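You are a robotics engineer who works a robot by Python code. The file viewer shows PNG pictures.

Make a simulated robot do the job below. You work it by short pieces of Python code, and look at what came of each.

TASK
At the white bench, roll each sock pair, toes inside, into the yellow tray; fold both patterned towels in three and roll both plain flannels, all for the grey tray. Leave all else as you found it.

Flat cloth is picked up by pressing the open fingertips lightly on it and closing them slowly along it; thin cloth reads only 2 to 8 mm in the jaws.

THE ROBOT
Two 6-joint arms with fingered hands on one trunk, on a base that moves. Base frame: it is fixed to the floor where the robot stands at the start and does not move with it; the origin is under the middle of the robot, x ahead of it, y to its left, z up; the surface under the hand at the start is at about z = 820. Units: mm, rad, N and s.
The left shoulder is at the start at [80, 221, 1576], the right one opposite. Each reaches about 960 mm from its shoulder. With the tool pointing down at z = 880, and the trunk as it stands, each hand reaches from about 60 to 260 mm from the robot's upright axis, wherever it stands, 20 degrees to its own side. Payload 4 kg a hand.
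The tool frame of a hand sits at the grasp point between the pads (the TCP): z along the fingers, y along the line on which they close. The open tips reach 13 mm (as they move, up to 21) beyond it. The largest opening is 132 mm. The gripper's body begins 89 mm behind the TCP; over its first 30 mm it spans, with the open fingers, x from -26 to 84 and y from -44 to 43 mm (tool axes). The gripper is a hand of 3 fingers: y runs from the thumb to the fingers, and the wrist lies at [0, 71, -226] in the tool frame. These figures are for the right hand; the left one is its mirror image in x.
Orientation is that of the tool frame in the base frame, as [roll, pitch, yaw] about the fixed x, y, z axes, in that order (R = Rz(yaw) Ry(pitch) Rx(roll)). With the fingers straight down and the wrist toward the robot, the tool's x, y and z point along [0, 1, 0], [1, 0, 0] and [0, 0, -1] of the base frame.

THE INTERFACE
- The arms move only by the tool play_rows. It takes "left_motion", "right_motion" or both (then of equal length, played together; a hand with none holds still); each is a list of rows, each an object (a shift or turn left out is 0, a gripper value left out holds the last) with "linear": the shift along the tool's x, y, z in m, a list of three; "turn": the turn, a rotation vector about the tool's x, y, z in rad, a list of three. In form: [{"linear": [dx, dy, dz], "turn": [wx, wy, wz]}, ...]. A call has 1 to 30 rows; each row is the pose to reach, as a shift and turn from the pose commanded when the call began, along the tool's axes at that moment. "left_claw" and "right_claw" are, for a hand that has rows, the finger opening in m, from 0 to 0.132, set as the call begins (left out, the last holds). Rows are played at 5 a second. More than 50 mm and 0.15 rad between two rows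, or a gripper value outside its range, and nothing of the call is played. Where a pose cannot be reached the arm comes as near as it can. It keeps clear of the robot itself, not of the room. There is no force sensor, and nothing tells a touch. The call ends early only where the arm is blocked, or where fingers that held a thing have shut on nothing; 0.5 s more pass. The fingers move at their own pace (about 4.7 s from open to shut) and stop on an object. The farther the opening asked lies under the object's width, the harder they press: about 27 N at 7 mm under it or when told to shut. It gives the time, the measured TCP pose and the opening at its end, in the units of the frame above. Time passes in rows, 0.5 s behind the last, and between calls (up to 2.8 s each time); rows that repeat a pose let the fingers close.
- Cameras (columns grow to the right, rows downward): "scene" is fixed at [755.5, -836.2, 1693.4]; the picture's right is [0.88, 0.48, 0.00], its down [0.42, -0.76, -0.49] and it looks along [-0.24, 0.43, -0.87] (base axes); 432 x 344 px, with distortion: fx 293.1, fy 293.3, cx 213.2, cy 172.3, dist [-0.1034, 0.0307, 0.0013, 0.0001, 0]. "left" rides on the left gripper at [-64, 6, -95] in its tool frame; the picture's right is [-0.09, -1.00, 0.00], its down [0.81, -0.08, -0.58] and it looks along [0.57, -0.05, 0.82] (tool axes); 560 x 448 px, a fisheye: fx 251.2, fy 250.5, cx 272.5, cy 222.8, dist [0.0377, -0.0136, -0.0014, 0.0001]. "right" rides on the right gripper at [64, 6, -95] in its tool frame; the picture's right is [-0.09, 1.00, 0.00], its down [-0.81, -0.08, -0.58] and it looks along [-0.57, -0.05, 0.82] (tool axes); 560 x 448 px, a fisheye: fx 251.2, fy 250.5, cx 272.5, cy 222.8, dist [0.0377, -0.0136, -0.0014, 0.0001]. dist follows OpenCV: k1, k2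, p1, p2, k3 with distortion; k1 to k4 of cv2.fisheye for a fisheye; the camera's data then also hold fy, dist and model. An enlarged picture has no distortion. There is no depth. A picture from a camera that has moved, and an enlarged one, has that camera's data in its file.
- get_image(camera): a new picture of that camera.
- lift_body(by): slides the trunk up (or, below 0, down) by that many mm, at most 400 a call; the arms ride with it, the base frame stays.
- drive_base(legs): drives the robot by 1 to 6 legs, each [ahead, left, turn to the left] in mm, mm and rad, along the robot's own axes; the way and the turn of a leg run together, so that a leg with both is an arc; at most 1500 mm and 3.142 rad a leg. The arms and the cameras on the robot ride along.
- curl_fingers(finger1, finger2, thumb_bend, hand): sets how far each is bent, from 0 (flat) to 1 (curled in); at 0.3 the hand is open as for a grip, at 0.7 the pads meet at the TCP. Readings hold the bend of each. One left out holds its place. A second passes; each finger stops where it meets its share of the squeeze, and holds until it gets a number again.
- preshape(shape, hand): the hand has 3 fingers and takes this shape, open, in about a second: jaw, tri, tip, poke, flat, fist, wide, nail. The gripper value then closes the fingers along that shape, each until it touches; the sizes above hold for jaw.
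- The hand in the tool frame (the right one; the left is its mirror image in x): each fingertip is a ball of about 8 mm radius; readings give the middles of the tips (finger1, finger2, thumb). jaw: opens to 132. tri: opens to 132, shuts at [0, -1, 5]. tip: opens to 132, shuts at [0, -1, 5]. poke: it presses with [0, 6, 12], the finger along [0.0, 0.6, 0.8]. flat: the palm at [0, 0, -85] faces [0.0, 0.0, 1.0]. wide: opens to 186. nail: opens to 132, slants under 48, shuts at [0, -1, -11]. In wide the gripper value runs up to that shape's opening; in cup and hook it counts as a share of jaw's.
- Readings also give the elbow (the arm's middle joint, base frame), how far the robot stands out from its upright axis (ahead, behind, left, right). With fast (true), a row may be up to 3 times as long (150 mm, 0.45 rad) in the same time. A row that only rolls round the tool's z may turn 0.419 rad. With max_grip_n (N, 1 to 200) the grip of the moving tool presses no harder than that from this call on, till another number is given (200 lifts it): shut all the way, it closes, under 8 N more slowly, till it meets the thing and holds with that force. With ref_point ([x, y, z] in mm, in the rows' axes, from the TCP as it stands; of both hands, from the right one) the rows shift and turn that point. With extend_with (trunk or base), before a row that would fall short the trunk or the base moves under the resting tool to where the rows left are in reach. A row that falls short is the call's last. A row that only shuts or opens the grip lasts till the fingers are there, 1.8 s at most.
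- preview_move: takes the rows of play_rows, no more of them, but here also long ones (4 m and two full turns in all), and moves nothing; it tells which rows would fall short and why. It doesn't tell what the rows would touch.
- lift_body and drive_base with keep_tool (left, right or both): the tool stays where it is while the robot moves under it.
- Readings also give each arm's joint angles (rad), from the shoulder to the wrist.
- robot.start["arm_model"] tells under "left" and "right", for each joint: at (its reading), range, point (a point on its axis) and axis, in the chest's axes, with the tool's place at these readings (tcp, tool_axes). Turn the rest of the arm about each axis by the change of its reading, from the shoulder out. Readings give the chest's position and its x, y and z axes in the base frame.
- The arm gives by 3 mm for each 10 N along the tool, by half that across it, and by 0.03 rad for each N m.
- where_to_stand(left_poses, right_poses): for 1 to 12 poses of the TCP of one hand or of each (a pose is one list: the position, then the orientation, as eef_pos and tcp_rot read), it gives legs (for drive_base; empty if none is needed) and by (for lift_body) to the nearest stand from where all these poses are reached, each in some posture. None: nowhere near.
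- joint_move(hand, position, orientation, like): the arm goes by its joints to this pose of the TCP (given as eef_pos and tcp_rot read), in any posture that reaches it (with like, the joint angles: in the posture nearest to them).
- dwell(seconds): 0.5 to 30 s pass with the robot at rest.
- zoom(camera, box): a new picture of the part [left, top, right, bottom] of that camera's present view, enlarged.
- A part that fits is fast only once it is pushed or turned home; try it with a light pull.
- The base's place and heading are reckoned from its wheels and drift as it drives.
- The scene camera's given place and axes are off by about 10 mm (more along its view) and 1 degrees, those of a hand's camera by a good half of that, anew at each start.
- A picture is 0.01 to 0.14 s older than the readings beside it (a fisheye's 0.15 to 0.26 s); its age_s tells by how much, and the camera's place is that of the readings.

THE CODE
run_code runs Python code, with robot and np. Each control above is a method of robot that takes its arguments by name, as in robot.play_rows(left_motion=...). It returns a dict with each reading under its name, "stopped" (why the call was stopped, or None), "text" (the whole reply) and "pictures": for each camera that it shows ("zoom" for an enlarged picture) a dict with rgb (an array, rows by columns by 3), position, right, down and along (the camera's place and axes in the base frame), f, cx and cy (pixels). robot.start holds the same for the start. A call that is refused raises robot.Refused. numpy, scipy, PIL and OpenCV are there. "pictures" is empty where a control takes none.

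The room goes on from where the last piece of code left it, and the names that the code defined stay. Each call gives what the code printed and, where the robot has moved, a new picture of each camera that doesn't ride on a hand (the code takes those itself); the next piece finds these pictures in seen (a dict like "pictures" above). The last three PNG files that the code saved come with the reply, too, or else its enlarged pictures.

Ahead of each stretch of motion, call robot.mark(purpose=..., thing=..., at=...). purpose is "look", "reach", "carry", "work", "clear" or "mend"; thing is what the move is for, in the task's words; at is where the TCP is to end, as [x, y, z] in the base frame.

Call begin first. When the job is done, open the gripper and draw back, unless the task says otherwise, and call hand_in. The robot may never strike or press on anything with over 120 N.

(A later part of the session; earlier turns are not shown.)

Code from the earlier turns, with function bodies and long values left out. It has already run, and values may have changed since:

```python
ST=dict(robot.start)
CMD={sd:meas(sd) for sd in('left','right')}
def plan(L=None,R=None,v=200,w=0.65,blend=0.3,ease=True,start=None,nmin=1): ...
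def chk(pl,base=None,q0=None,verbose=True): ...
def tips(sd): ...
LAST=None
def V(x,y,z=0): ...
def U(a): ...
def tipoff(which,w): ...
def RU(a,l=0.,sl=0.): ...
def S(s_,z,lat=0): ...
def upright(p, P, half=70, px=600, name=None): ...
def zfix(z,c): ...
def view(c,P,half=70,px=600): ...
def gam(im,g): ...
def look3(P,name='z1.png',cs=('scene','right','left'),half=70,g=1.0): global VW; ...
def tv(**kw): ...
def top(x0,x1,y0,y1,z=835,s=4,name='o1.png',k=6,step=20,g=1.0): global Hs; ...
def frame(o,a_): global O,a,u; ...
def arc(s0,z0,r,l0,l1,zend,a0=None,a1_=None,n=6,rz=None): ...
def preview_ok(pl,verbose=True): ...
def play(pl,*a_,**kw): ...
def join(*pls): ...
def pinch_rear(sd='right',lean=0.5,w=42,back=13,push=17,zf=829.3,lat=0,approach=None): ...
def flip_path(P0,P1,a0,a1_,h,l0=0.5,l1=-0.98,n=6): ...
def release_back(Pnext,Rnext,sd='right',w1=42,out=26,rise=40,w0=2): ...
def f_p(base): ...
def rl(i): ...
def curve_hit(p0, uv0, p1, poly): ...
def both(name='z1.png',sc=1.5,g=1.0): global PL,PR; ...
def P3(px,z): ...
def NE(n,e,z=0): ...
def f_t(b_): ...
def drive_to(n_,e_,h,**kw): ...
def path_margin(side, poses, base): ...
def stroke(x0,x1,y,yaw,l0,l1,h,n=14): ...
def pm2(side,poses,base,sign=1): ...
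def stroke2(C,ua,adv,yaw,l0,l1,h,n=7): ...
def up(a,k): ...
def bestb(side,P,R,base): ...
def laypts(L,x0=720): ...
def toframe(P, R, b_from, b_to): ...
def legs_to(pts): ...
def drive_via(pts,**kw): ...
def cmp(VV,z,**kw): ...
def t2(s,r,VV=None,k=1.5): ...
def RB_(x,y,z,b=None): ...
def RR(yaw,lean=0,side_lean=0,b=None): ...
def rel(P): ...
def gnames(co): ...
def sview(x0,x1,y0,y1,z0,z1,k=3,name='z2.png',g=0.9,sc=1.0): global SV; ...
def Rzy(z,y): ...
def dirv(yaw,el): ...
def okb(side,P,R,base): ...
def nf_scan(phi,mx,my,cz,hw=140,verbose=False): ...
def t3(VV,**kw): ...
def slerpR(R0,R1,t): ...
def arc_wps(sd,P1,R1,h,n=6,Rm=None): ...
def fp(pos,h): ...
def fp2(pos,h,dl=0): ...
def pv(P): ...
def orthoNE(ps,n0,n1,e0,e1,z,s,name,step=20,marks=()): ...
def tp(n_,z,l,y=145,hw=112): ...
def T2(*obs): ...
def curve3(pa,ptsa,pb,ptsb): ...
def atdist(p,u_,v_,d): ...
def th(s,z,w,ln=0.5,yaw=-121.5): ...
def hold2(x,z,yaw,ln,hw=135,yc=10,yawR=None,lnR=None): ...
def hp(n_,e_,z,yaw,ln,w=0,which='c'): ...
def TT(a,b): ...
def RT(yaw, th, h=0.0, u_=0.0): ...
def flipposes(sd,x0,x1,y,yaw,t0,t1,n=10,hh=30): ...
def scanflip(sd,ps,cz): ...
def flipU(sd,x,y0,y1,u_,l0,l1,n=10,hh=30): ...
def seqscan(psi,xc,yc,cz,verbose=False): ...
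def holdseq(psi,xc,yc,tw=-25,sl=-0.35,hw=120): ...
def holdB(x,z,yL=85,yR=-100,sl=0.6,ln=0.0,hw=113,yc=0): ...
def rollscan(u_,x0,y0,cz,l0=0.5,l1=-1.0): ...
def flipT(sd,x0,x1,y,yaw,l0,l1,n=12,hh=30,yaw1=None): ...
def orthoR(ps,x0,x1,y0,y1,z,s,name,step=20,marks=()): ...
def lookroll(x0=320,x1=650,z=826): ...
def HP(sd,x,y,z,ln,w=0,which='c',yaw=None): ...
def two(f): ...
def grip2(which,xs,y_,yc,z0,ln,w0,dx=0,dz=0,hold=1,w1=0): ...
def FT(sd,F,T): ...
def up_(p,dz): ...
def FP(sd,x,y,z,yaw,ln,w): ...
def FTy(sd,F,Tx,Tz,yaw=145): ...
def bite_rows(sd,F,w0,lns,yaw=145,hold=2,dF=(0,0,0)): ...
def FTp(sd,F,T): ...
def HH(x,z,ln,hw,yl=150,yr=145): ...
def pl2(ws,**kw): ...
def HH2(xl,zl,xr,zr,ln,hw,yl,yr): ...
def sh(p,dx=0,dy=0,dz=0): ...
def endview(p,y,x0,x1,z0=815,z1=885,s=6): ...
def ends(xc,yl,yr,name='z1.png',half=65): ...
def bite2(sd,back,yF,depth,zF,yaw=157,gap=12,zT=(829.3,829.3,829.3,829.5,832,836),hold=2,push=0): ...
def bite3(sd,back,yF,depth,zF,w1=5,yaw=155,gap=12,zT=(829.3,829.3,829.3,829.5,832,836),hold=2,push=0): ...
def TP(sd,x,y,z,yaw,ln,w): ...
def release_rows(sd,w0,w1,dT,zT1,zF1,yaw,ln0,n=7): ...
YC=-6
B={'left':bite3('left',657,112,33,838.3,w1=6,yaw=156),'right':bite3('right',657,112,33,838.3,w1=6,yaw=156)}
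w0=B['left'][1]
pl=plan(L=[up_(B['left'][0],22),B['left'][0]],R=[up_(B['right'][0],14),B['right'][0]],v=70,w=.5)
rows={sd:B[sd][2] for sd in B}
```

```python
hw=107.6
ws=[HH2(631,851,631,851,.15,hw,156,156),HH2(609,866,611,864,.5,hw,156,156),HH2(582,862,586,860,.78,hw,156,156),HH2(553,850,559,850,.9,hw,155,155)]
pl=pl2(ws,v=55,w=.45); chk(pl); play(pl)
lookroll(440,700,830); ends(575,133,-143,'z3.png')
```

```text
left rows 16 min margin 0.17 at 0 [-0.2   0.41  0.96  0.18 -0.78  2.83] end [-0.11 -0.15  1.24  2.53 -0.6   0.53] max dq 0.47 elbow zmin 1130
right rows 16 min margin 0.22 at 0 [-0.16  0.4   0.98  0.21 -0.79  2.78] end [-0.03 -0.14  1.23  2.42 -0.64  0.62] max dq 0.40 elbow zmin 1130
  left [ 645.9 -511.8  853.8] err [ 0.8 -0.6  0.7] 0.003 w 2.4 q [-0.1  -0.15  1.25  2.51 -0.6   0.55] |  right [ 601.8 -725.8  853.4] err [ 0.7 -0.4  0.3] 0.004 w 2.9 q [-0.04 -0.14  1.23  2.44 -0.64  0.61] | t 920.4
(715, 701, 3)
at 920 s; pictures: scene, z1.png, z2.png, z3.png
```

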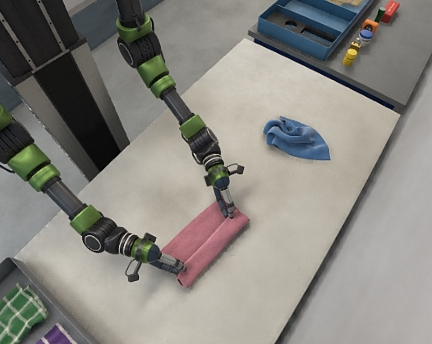

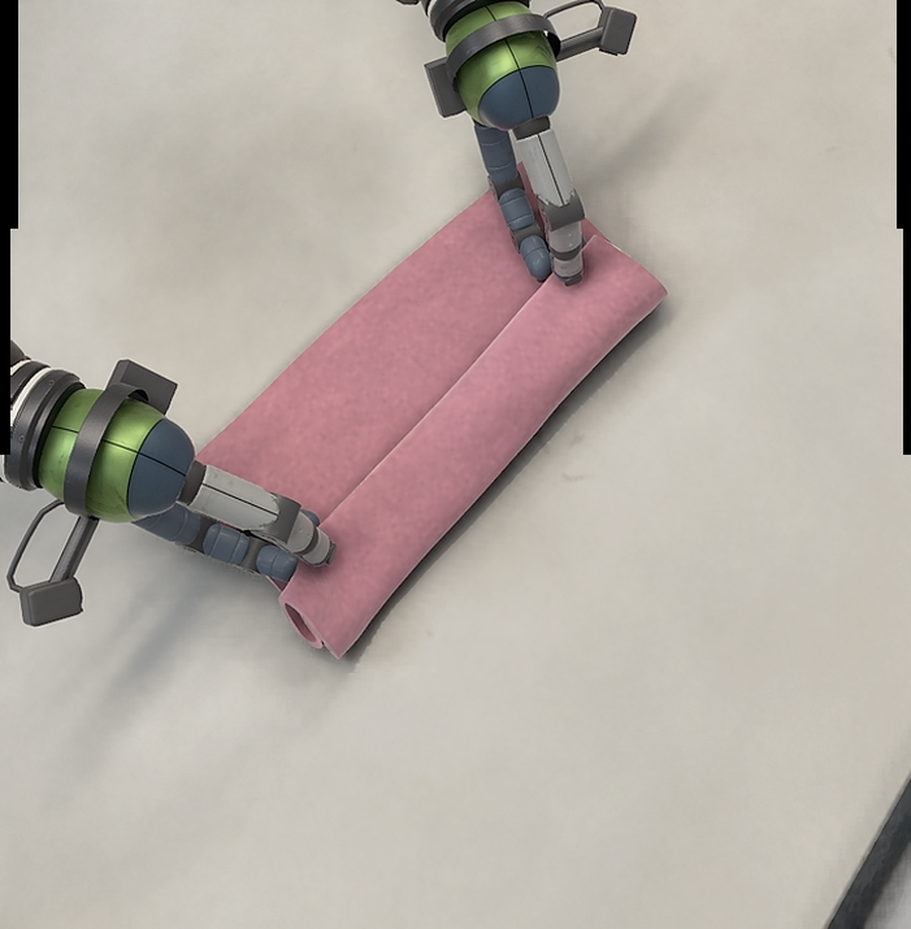

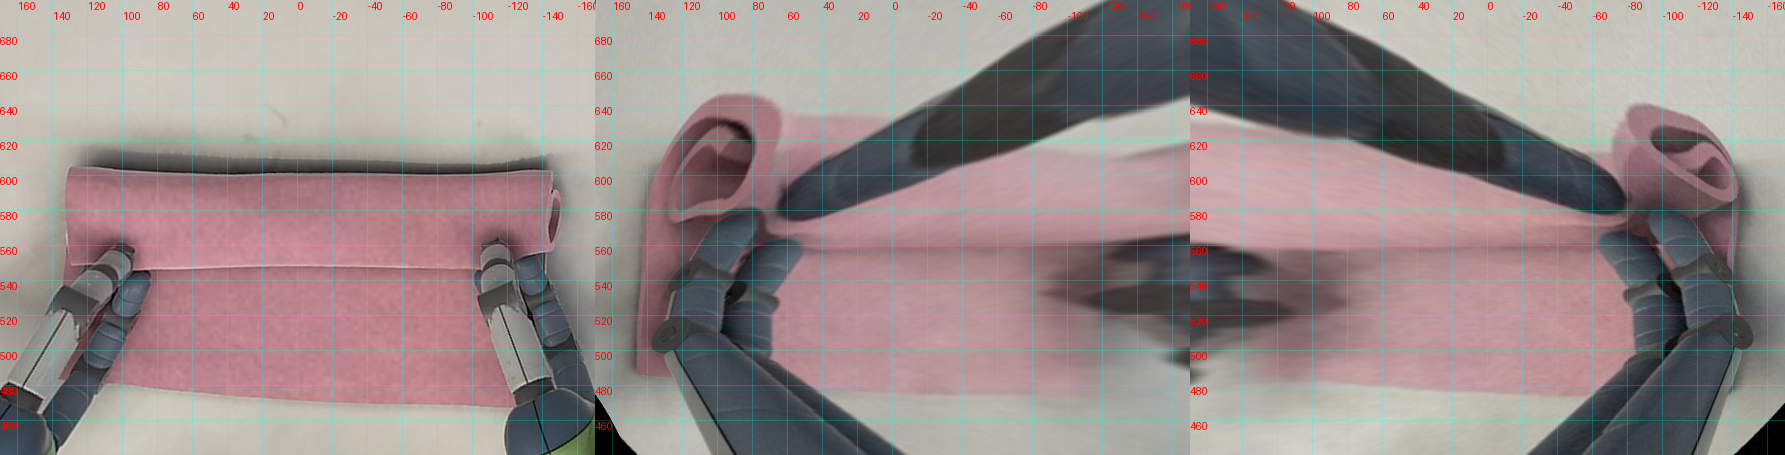

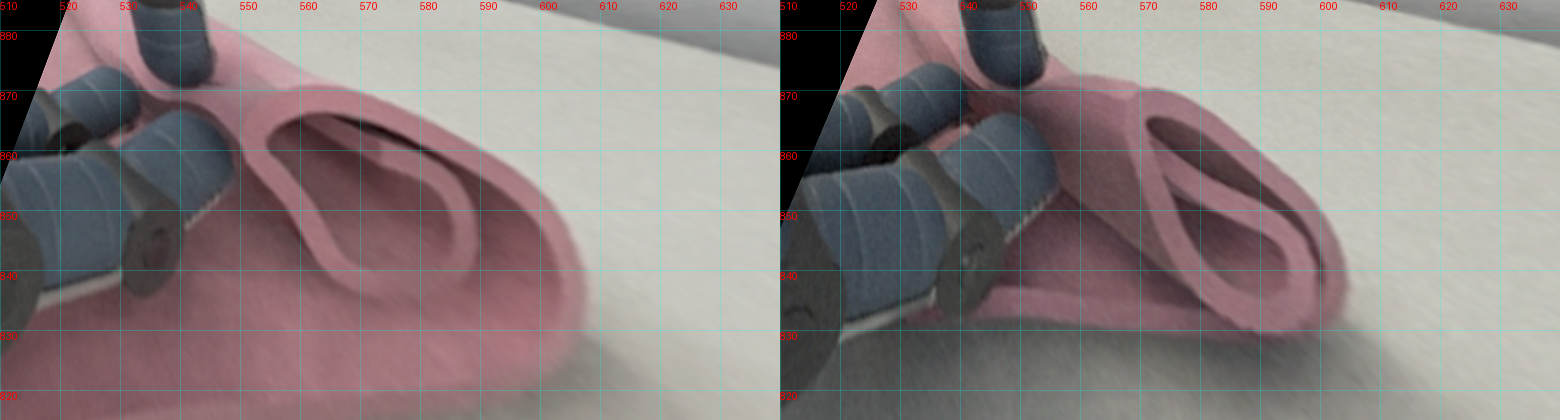

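```python
robot.mark(purpose='work',thing='pink flannel',at=[float(v) for v in RB_(530,YC,842)])
CM0=dict(CMD)
rr={sd:[CMD[sd]]+release_rows(sd,4,42,-2,847,837,155,0.9,8) for sd in('left','right')}
chk(rr); play(rr,lc=42,rc=42)
lookroll(420,680,830); both('z3.png',1.3)
for sd in ('left','right'): print([rel(t).round(1) for t in tips(sd)])
```

```text
left 1 9 0.78 857.1 839.3 | left 2 14 0.67 855.7 837.0 | left 3 18 0.54 854.7 837.0 | left 4 23 0.41 852.8 837.0 | left 5 28 0.33 851.3 837.0 | left 6 32 0.27 849.9 837.0 | left 7 37 0.21 848.4 837.0 | left 8 42 0.17 847.0 837.0 | 
right 1 9 0.78 857.1 839.3 | right 2 14 0.67 855.7 837.0 | right 3 18 0.54 854.7 837.0 | right 4 23 0.41 852.8 837.0 | right 5 28 0.33 851.3 837.0 | right 6 32 0.27 849.9 837.0 | right 7 37 0.21 848.4 837.0 | right 8 42 0.17 847.0 837.0 | 
left rows 9 min margin 0.28 at 8 [-0.19 -0.05  1.52  0.32 -0.64  2.72] end [-0.19 -0.05  1.52  0.32 -0.64  2.72] max dq 0.70 elbow zmin 1130
right rows 9 min margin 0.37 at 8 [-0.13 -0.05  1.51  0.38 -0.65  2.63] end [-0.13 -0.05  1.51  0.38 -0.65  2.63] max dq 0.58 elbow zmin 1130
  left [ 628.3 -498.3  847.1] err [0.7 0.2 0.7] 0.003 w 34.3 q [-0.19 -0.06  1.53  0.32 -0.64  2.72] |  right [ 580.5 -729.7  846.4] err [ 0.7 -0.8  0. ] 0.006 w 41.3 q [-0.14 -0.05  1.52  0.38 -0.65  2.63] | t 923.8
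(702, 694, 3)
[array([512.8, 133.3, 838.6]), array([504.3, 110.7, 838.8]), array([551.2, 102. , 846.5])]
[array([ 516.2, -146.8,  836.6]), array([ 505.3, -125.8,  836. ]), array([ 563.8, -111.6,  846.6])]
at 924 s; pictures: scene, z1.png, z2.png, z3.png
```

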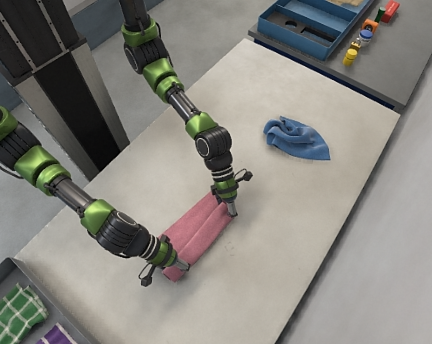

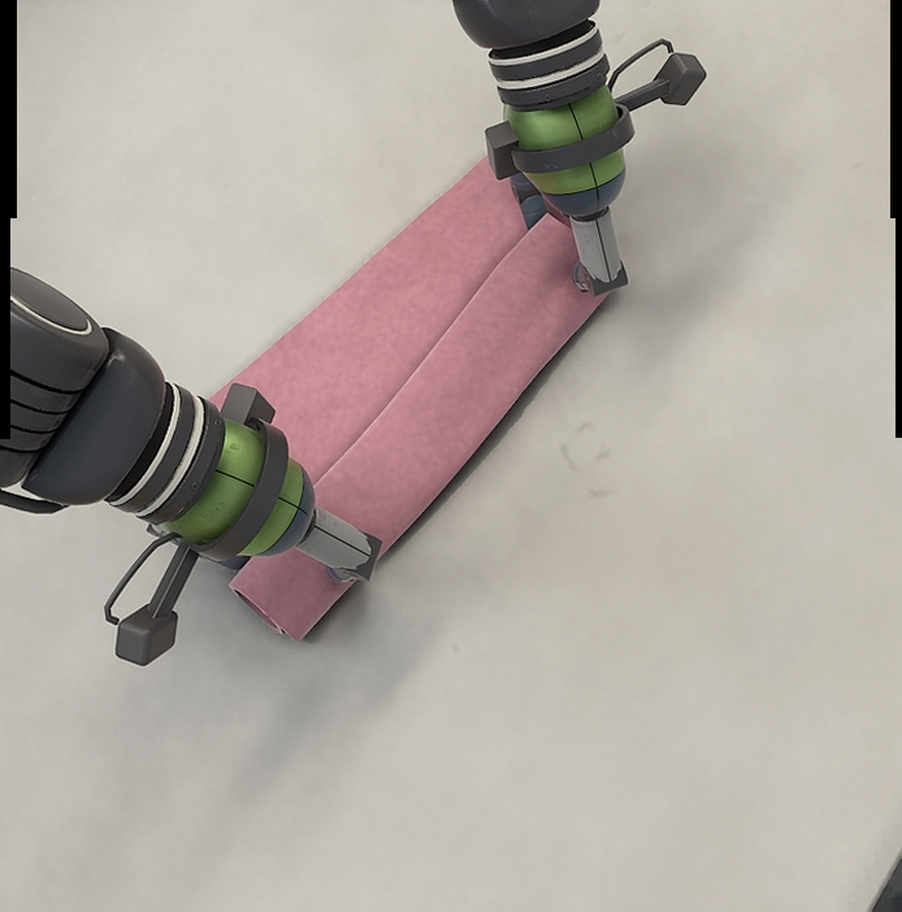

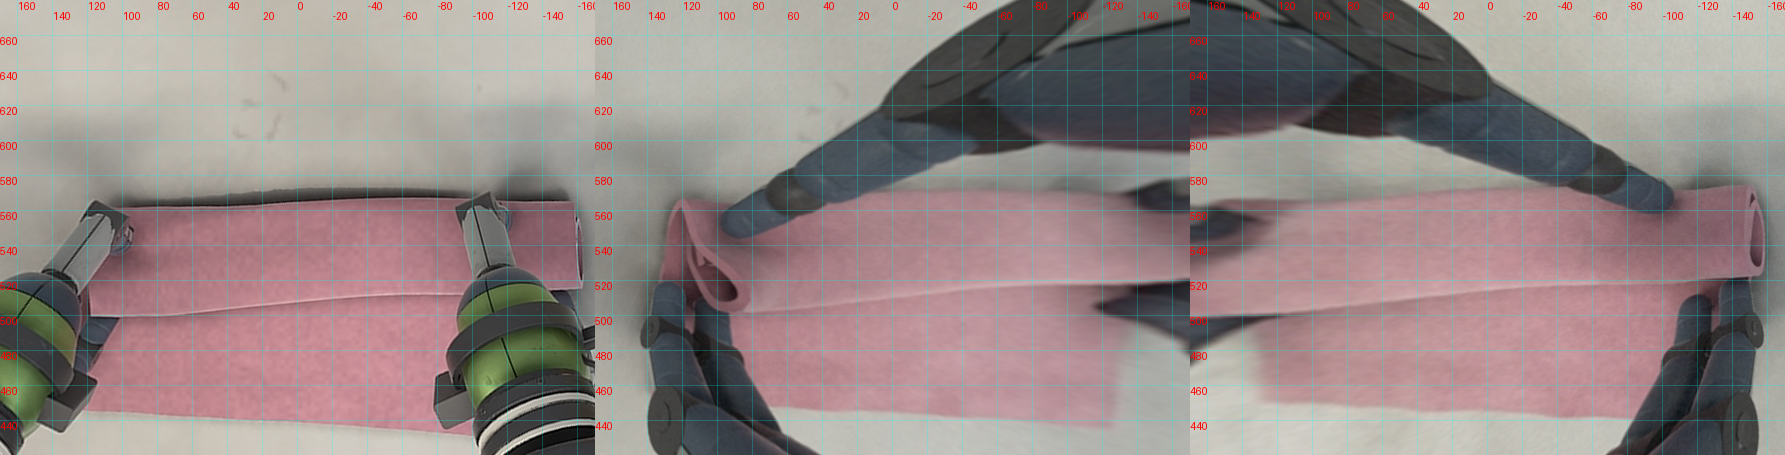

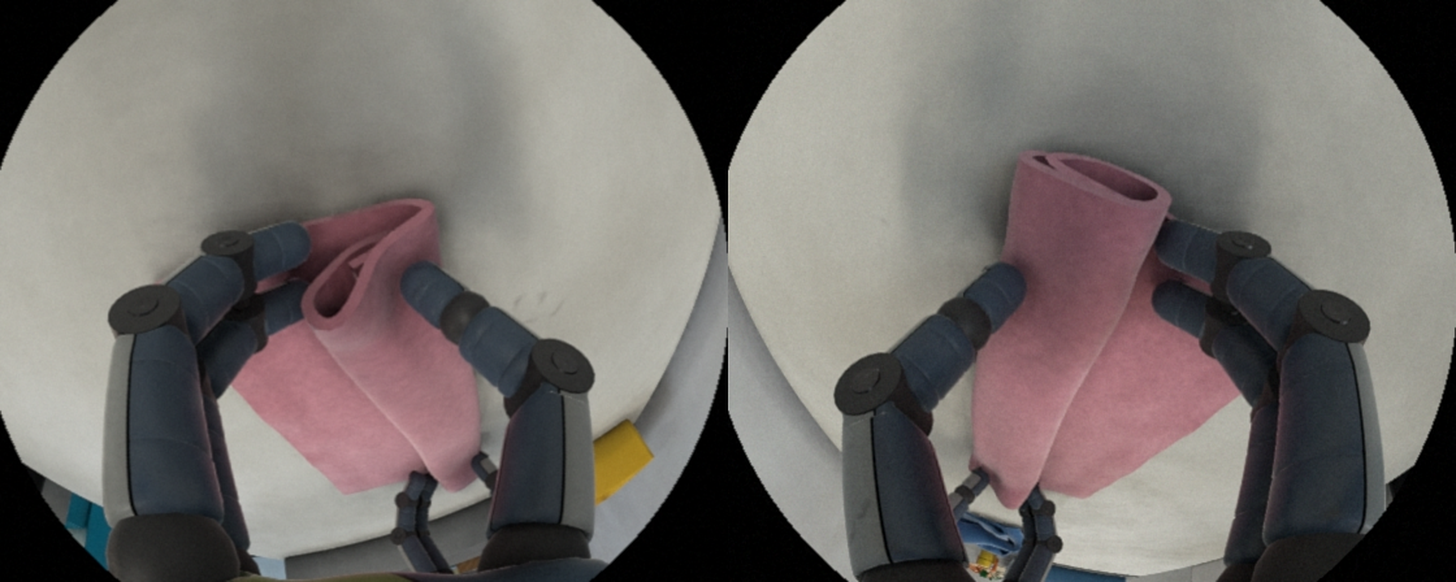

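```python
robot.mark(purpose='reach',thing='pink flannel',at=[float(v) for v in RB_(555,-13,842)])
YC=-6
L=[FP('left',503,130,840.5,155,0.33,46),FP('left',487,140,843,155,0.36,46),FP('left',486,137,872,155,0.2,46),FP('left',522,112,884,155,-0.1,46)]
R=[FP('right',507,131,839,155,0.3,46),FP('right',499,134,843,155,0.33,46),FP('right',502,133,870,155,0.18,46),FP('right',535,122,878,155,-0.1,46)]
pl=plan(L=L,R=R,v=70,w=.5); chk(pl); play(pl,lc=46,rc=46)
lookroll(400,660,830); both('z3.png',1.3)
```

```text
left rows 11 min margin 0.07 at 10 [-0.26  0.15  1.46  0.12 -1.02  2.93] end [-0.26  0.15  1.46  0.12 -1.02  2.93] max dq 0.14 elbow zmin 1130
right rows 11 min margin 0.16 at 10 [-0.18  0.17  1.42  0.17 -1.01  2.84] end [-0.18  0.17  1.42  0.17 -1.01  2.84] max dq 0.12 elbow zmin 1130
  left [ 644.1 -522.4  886.2] err [ 0.4 -0.7  0.3] 0.007 w 46.3 q [-0.26  0.15  1.47  0.11 -1.03  2.94] |  right [ 609.1 -727.5  880. ] err [ 0.1 -0.8  0.1] 0.010 w 45.6 q [-0.19  0.16  1.43  0.17 -1.    2.84] | t 926.6
(697, 688, 3)
at 927 s; pictures: scene, z1.png, z2.png, z3.png
```

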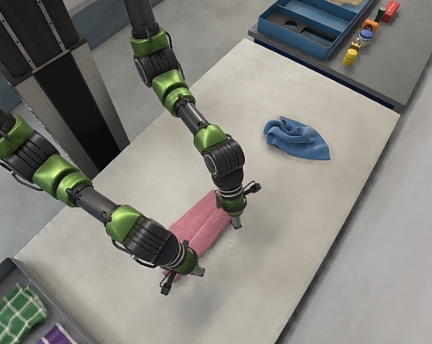

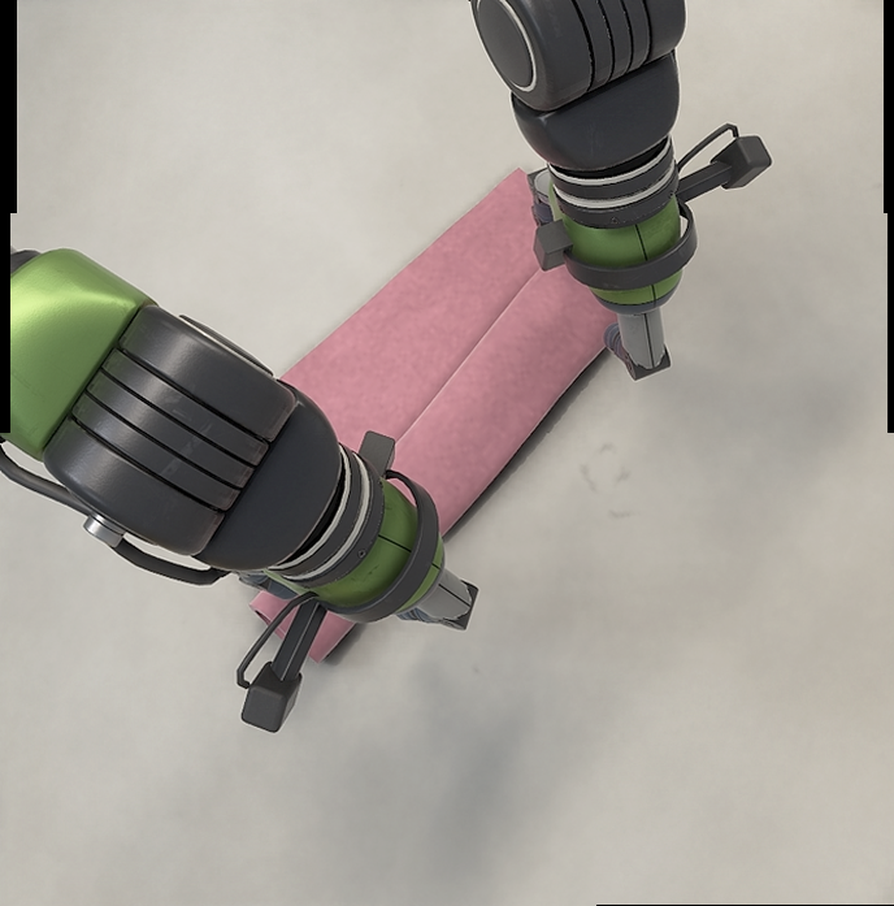

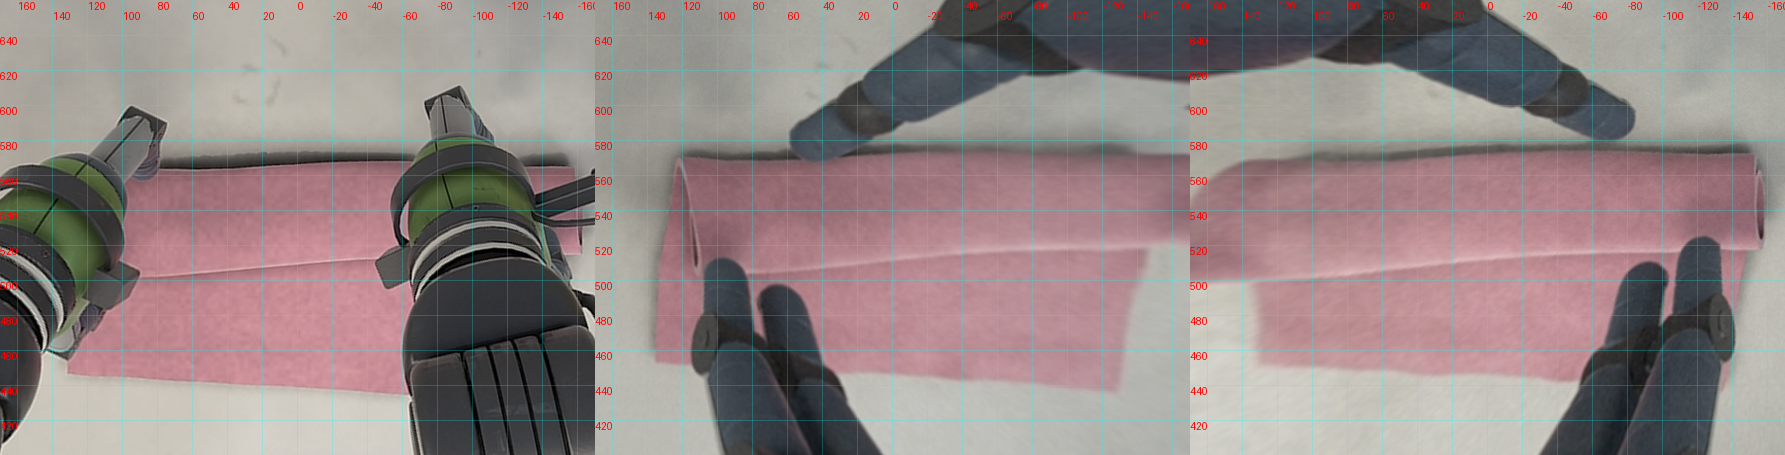

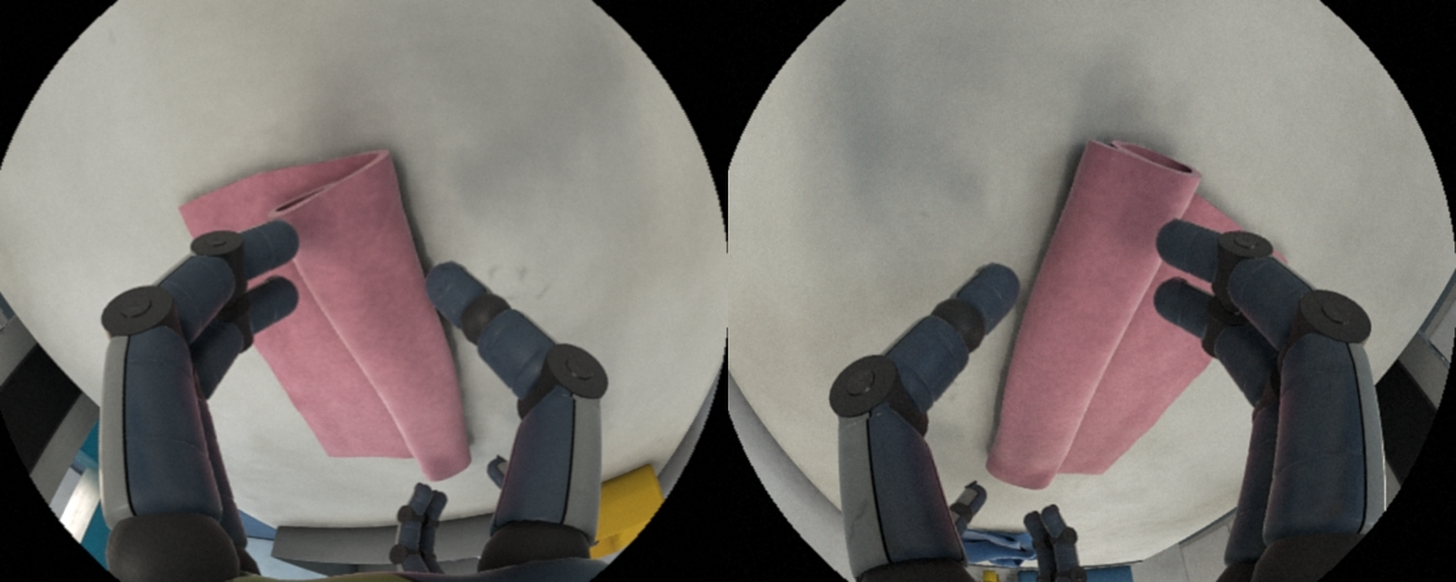

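```python
YC=-16
robot.mark(purpose='work',thing='pink flannel',at=[float(v) for v in RB_(553,75,834)])
BR=bite3('right',574,112,33,843,w1=8,yaw=155); print(BR[1])
yawL=153
pS,wS,_,lnS=FTy('left',(490,102-YC,838),582,829.8,yawL); print(wS,lnS)
pl=plan(L=[up_(sh(pS,4,0,0),42),up_(pS,16),pS],R=[up_(BR[0],24),up_(BR[0],12),up_(BR[0],3)],v=70,w=.5,nmin=8); chk(pl)
T=rel(pS[0]+pS[1]@tipoff('t',wS)); print(T)
rowsL=[]
n=7
for i in range(1,n+1):
    w=wS+(46-wS)*i/n; rowsL.append(TP('left',T[0],T[1]-YC,829.8,yawL,np.arcsin((829.8-838)/(w+16.5)),w))
chk({'left':rowsL}); print(preview_ok(pl))
```

```text
35.00739495363116
87.07910686373327 -0.0792494728244922
left rows 8 min margin 0.07 at 0 [-0.26  0.15  1.46  0.12 -1.02  2.93] end [-0.29  0.13  1.35  0.14 -0.87  2.91] max dq 0.04 elbow zmin 1139
right rows 8 min margin 0.13 at 3 [-0.2   0.29  1.21  0.11 -1.08  2.87] end [-0.2   0.3   1.15  0.11 -1.03  2.87] max dq 0.09 elbow zmin 1145
[582.03526895  55.10568822 830.2984307 ]
left rows 7 min margin 0.07 at 6 [-0.31  0.22  1.23  0.11 -0.89  2.93] end [-0.31  0.22  1.23  0.11 -0.89  2.93] max dq 0.02 elbow zmin 1141
True
at 927 s; pictures: scene
```

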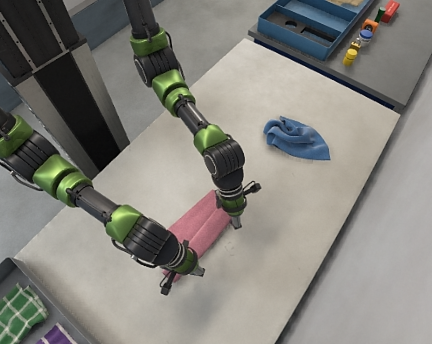

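```python
pl=plan(L=[up_(sh(pS,4,0,0),42),up_(pS,22),pS],R=[up_(BR[0],26),up_(BR[0],14),up_(BR[0],3)],v=45,w=.5,nmin=10)
play(pl,lc=wS,rc=BR[1])
both('z1.png',1.3)
play({'left':rowsL+[rowsL[-1]]},lc=46)
lookroll(400,660,830); both('z3.png',1.3)
```

```text
left [ 627.2 -532.7  839. ] err [ 0.7 -0.4  0.1] 0.004 w 85.9 q [-0.29  0.13  1.35  0.14 -0.88  2.9 ] |  right [ 610.1 -729.5  844.2] err [ 0.6 -0.3  0.2] 0.005 w 34.3 q [-0.21  0.29  1.16  0.11 -1.03  2.87] | t 929.1
  left [ 643.2 -546.6  838.9] err [ 0.7 -0.8  0.5] 0.004 w 19.7 q [-0.3   0.22  1.24  0.12 -0.9   2.93] |  right [ 610.  -729.4  844.2] err [ 0.5 -0.2  0.2] 0.005 w 34.6 q [-0.21  0.29  1.16  0.11 -1.03  2.87] | t 931.2
(697, 688, 3)
at 931 s; pictures: scene, z1.png, z2.png, z3.png
```

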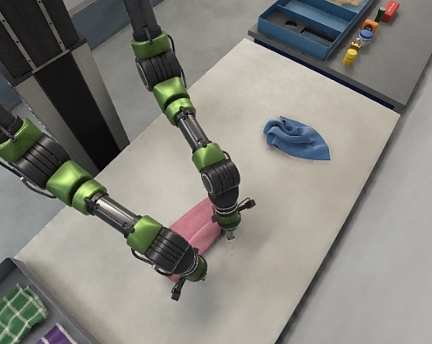

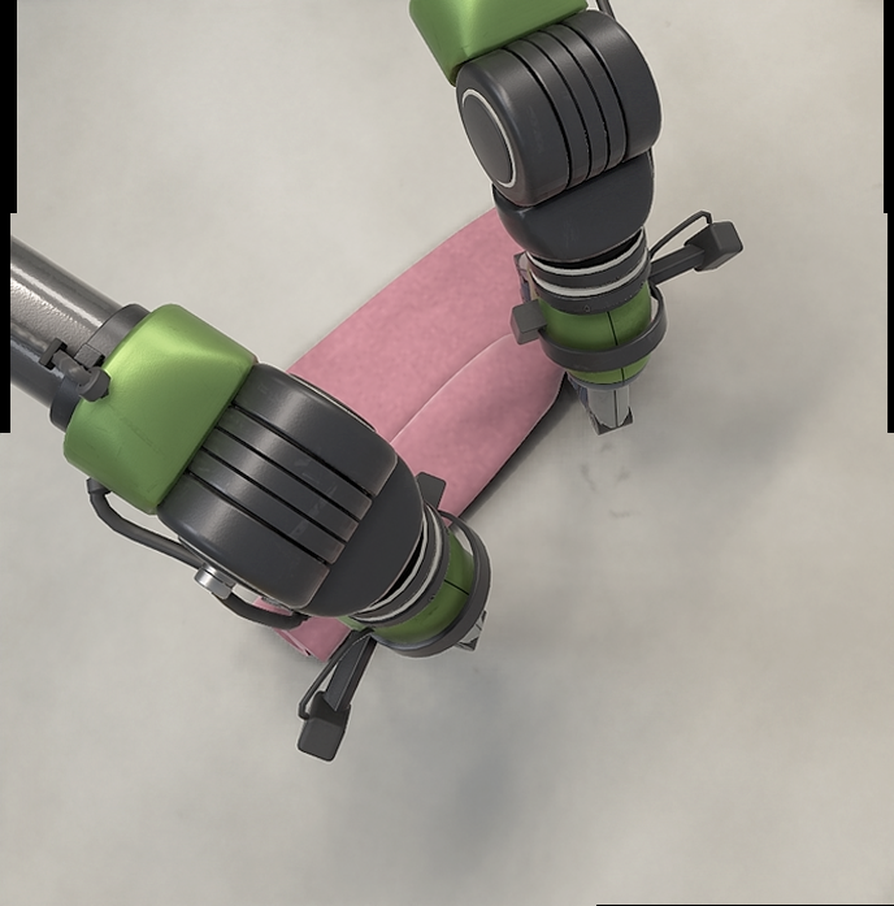

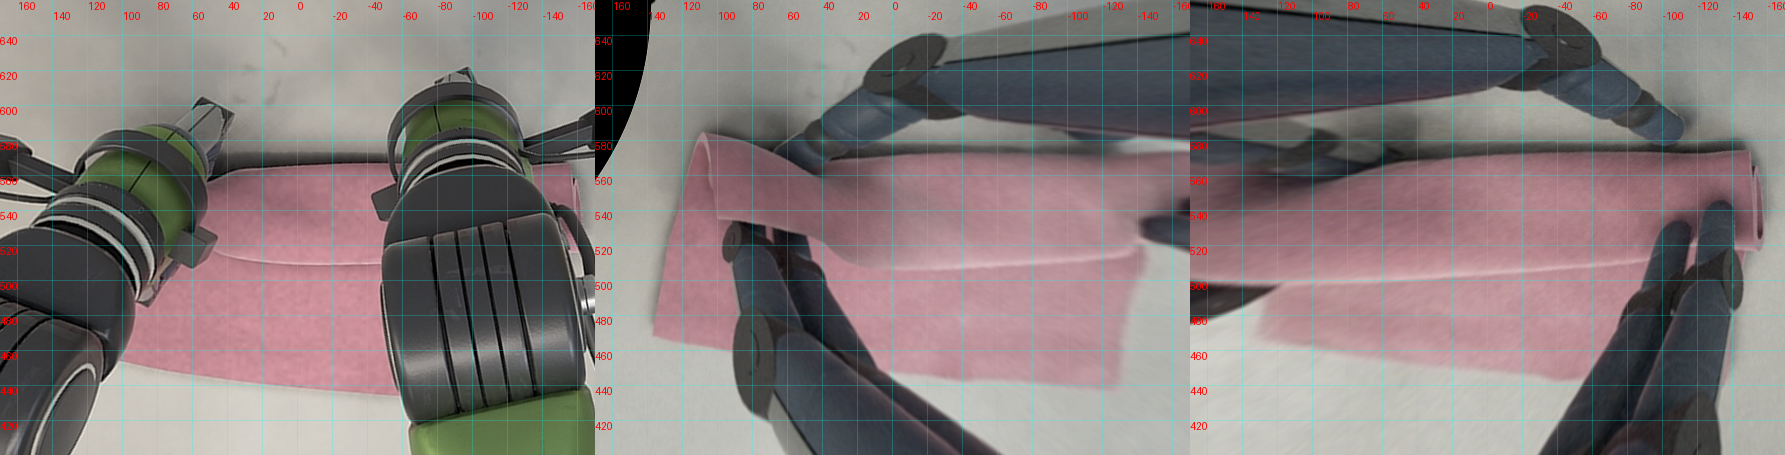

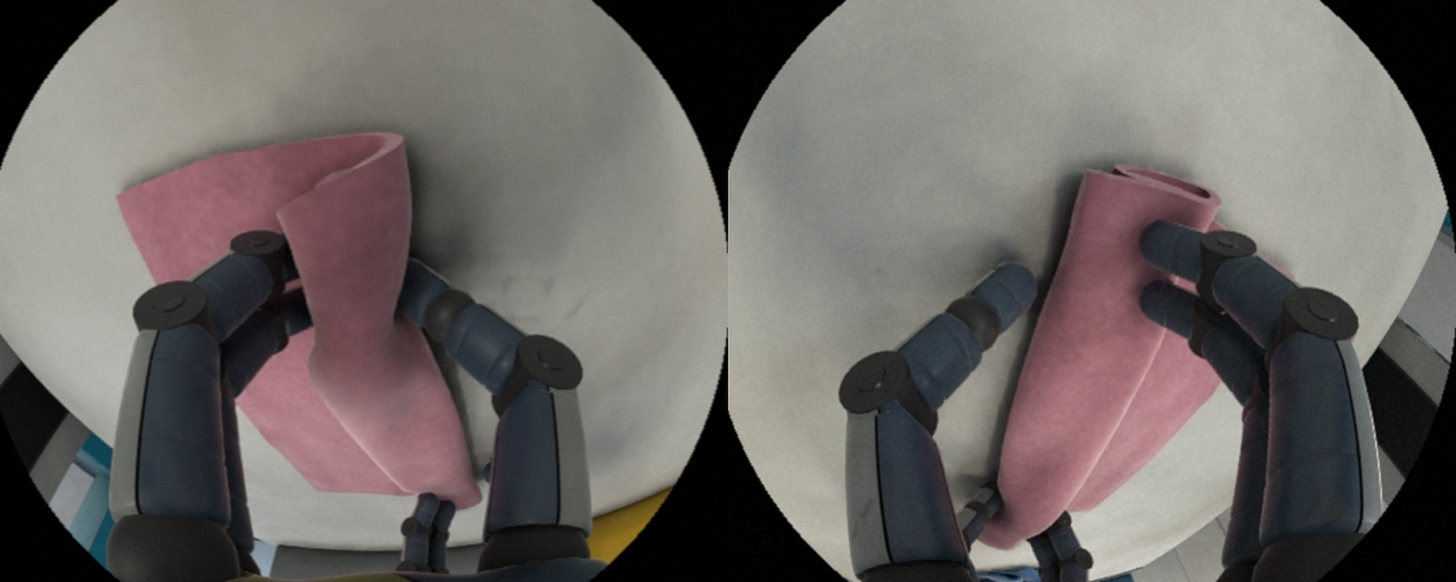

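```python
print([rel(t).round(1) for t in tips('left')], ST['left_bend'], ST['left_width'])
print(LAST['text'][:1500])
look3(RB_(550,85,845),'z1.png',half=60)
```

```text
[array([546.6,  86.7, 836. ]), array([535.2,  64.7, 836.1]), array([570. ,  60.6, 833.5])] [0.65, 0.65, 0.64] 19.7
time: 931.2
left_eef_pos: [643.2, -546.6, 838.9]
left_tcp_rot: [3.007, -0.002, -2.272]
left_width: 19.7
left_shape: jaw
left_bend: [0.65, 0.65, 0.64]
left_fingertips: [[-12.2, 15.8, 5.0], [12.5, 16.0, 5.0], [0.4, -16.9, 3.2]]
left_joint angles: [-0.302, 0.218, 0.0, 1.241, 0.117, -0.902, 2.927]
left_elbow: [321.0, -349.0, 1149.0]
right_eef_pos: [610.0, -729.4, 844.2]
right_tcp_rot: [2.876, -0.003, -1.362]
right_width: 34.6
right_shape: jaw
right_bend: [0.6, 0.6, 0.6]
right_fingertips: [[11.9, 24.4, 4.9], [-11.5, 24.9, 5.0], [-0.1, -26.0, 4.2]]
right_joint angles: [-0.209, 0.293, 0.0, 1.161, 0.108, -1.031, 2.873]
right_elbow: [263.0, -722.0, 1159.0]
left joints allow a turn about the tool's z of: [1.92, 0.0]
trunk travel left (down, up): [-760.0, 80.0]
robot x, y, heading: [86.6, -486.5, -0.23]
stands out: [640.0, 290.0, 310.0, 310.0]
chest position: [94.5, -486.5, 1507.0]
chest axes: [[0.9733, -0.2293, -0.0024], [0.2293, 0.9733, 0.0001], [0.0023, -0.0006, 1.0]]
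at 931 s; pictures: z1.png
```

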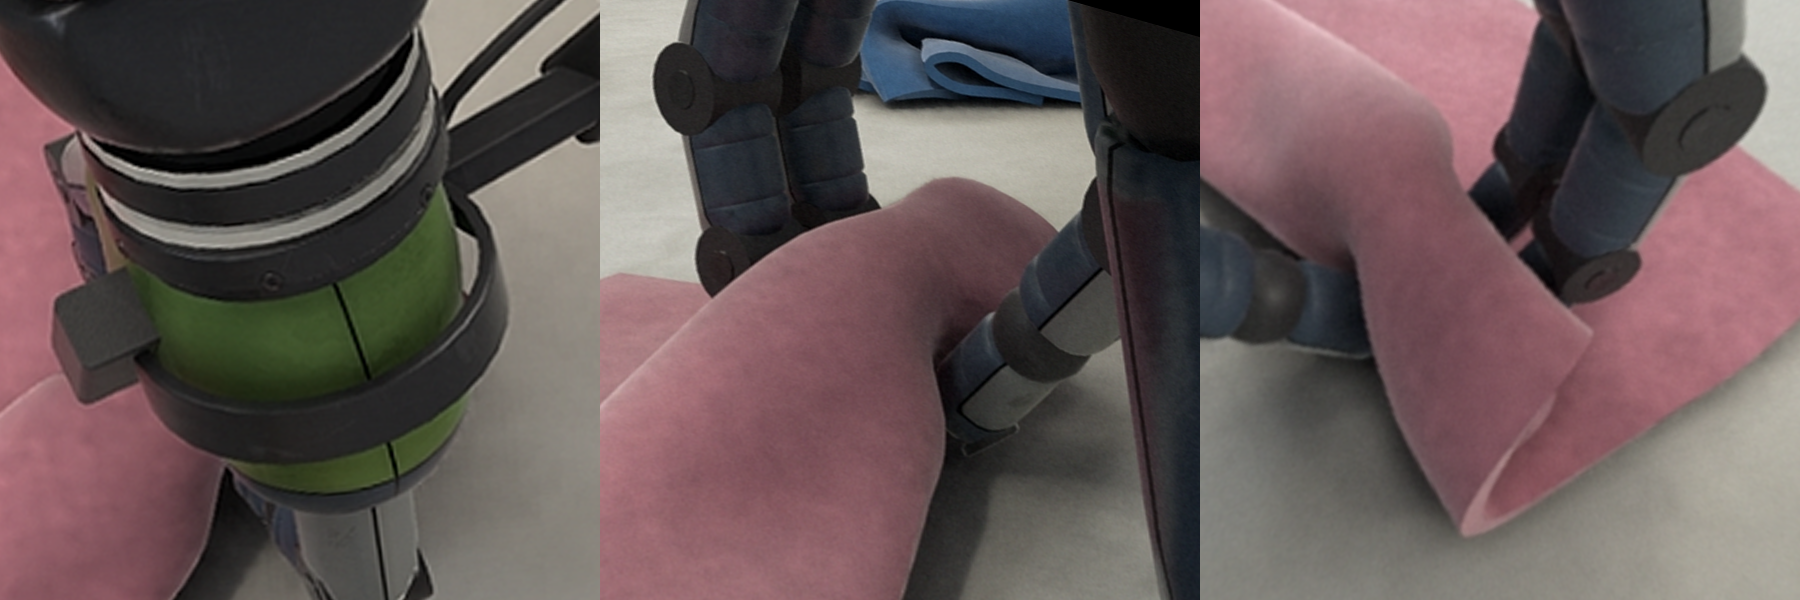

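```python
robot.mark(purpose='reach',thing='pink flannel',at=[float(v) for v in RB_(560,85,842)])
rowsL=[]
n=8
for i in range(1,n+1):
    f=i/n; w=20+(62-20)*f
    zt=833.5+4*min(1,2*f); zf=838+1.5*f
    rowsL.append(TP('left',571+13*f,60-YC-3*f,zt,yawL,np.arcsin((zt-zf)/(w+16.5)),w))
pl={'left':[CMD['left']]+rowsL}; chk(pl); play(pl,lc=62)
lookroll(400,660,830); both('z3.png',1.3);print([rel(t).round(1) for t in tips('left')])
```

```text
left rows 9 min margin 0.07 at 0 [-0.31  0.22  1.23  0.11 -0.89  2.93] end [-0.29  0.13  1.35  0.16 -0.82  2.89] max dq 0.04 elbow zmin 1140
  left [ 639.  -539.6  842.9] err [ 0.9 -0.9 -0.1] 0.004 w 62.4 q [-0.28  0.13  1.35  0.16 -0.82  2.89] |  right [ 610.1 -729.4  844.2] err [ 0.6 -0.2  0.2] 0.005 w 34.3 q [-0.21  0.3   1.16  0.11 -1.03  2.87] | t 934.0
(697, 688, 3)
[array([520.7, 102.8, 839. ]), array([509.4,  81.3, 839. ]), array([586. ,  56.3, 837. ])]
at 934 s; pictures: scene, z1.png, z2.png, z3.png
```

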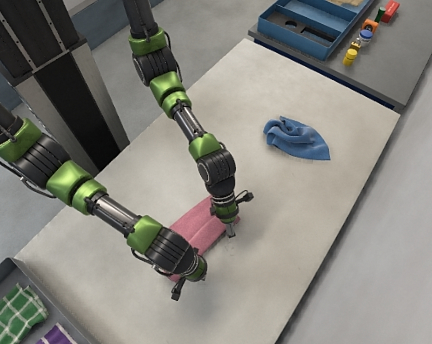

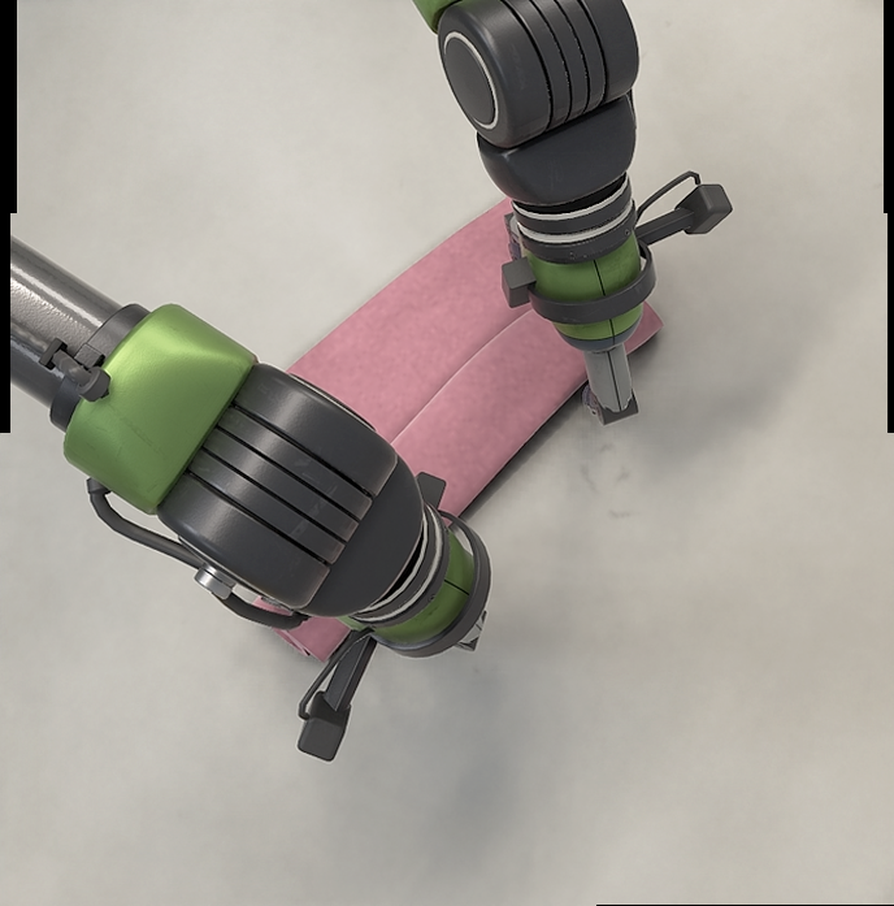

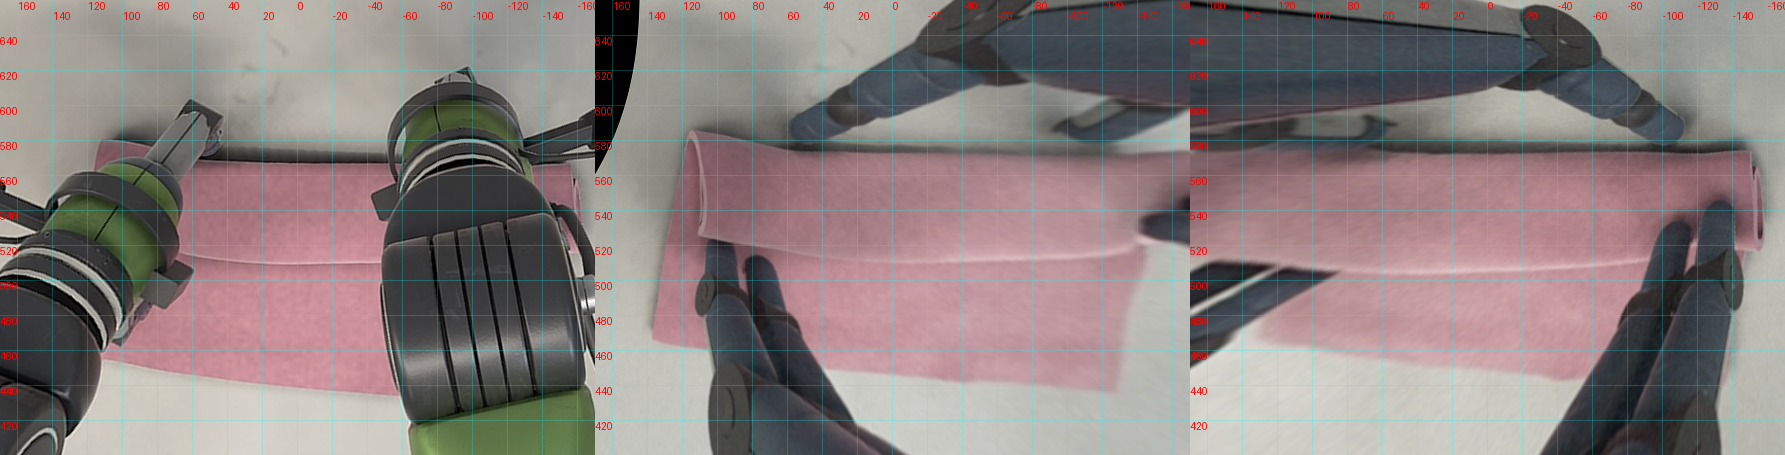

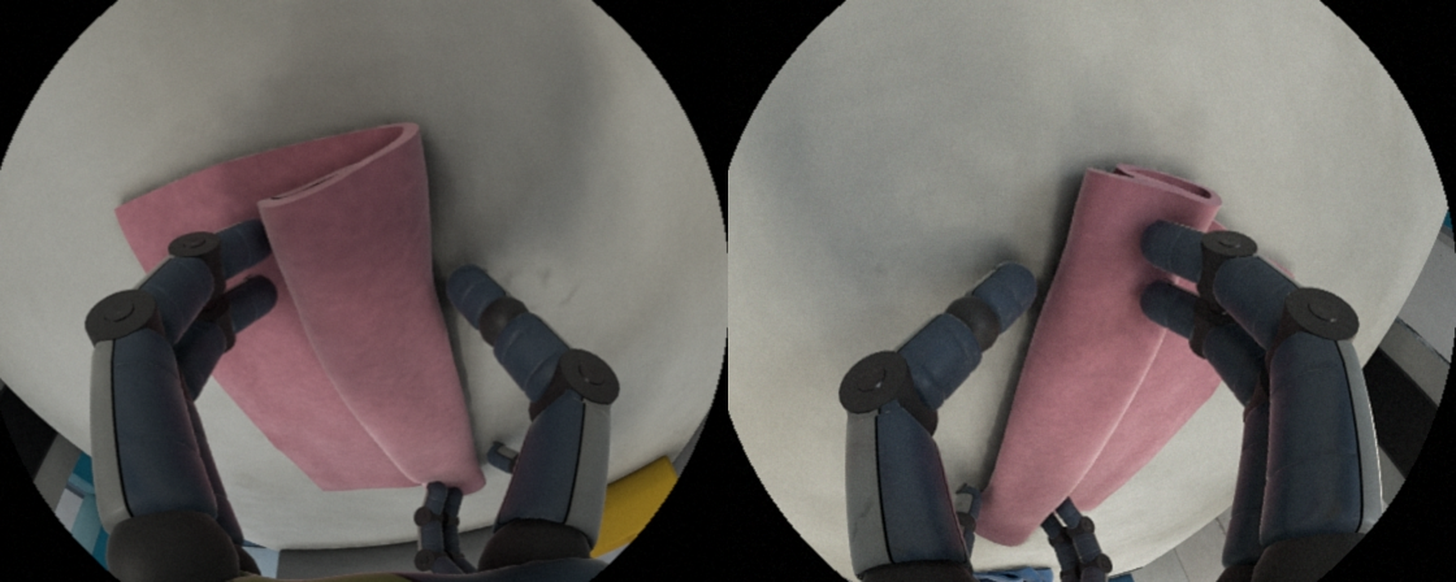

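```python
BL=bite3('left',579,92-YC,35,842,w1=8,yaw=153); BR=bite3('right',574,112,33,842,w1=8,yaw=155); print(BL[1],BR[1])
L=[FP('left',505,96-YC,841,153,0.03,62),FP('left',504,96-YC,868,153,-0.05,62),FP('left',530,94-YC,878,153,-0.12,50),up_(BL[0],26),BL[0]]
pl=plan(L=L,v=70,w=.5); n=len(pl['left']); print(n); chk(pl)
k=4
play({'left':pl['left'][:k]},quiet=True)
pr=plan(R=[BR[0]],nmin=n-k)['right']
play({'left':pl['left'][k:],'right':pr[:n-k]},lc=BL[1])
both('z1.png',1.3)
```

```text
37.75663231121743 34.75048033832804
10
left rows 10 min margin 0.08 at 6 [-0.29  0.31  1.18  0.1  -1.04  2.93] end [-0.29  0.33  1.1   0.1  -0.97  2.92] max dq 0.12 elbow zmin 1136
  left [ 658.8 -539.3  841.4] err [ 0.7 -0.7  0.8] 0.004 w 38.6 q [-0.28  0.32  1.11  0.1  -0.98  2.92] |  right [ 610.6 -729.3  841.5] err [ 1.2 -0.1  0.9] 0.005 w 33.6 q [-0.2   0.29  1.16  0.12 -1.01  2.86] | t 937.3
at 937 s; pictures: scene, z1.png
```

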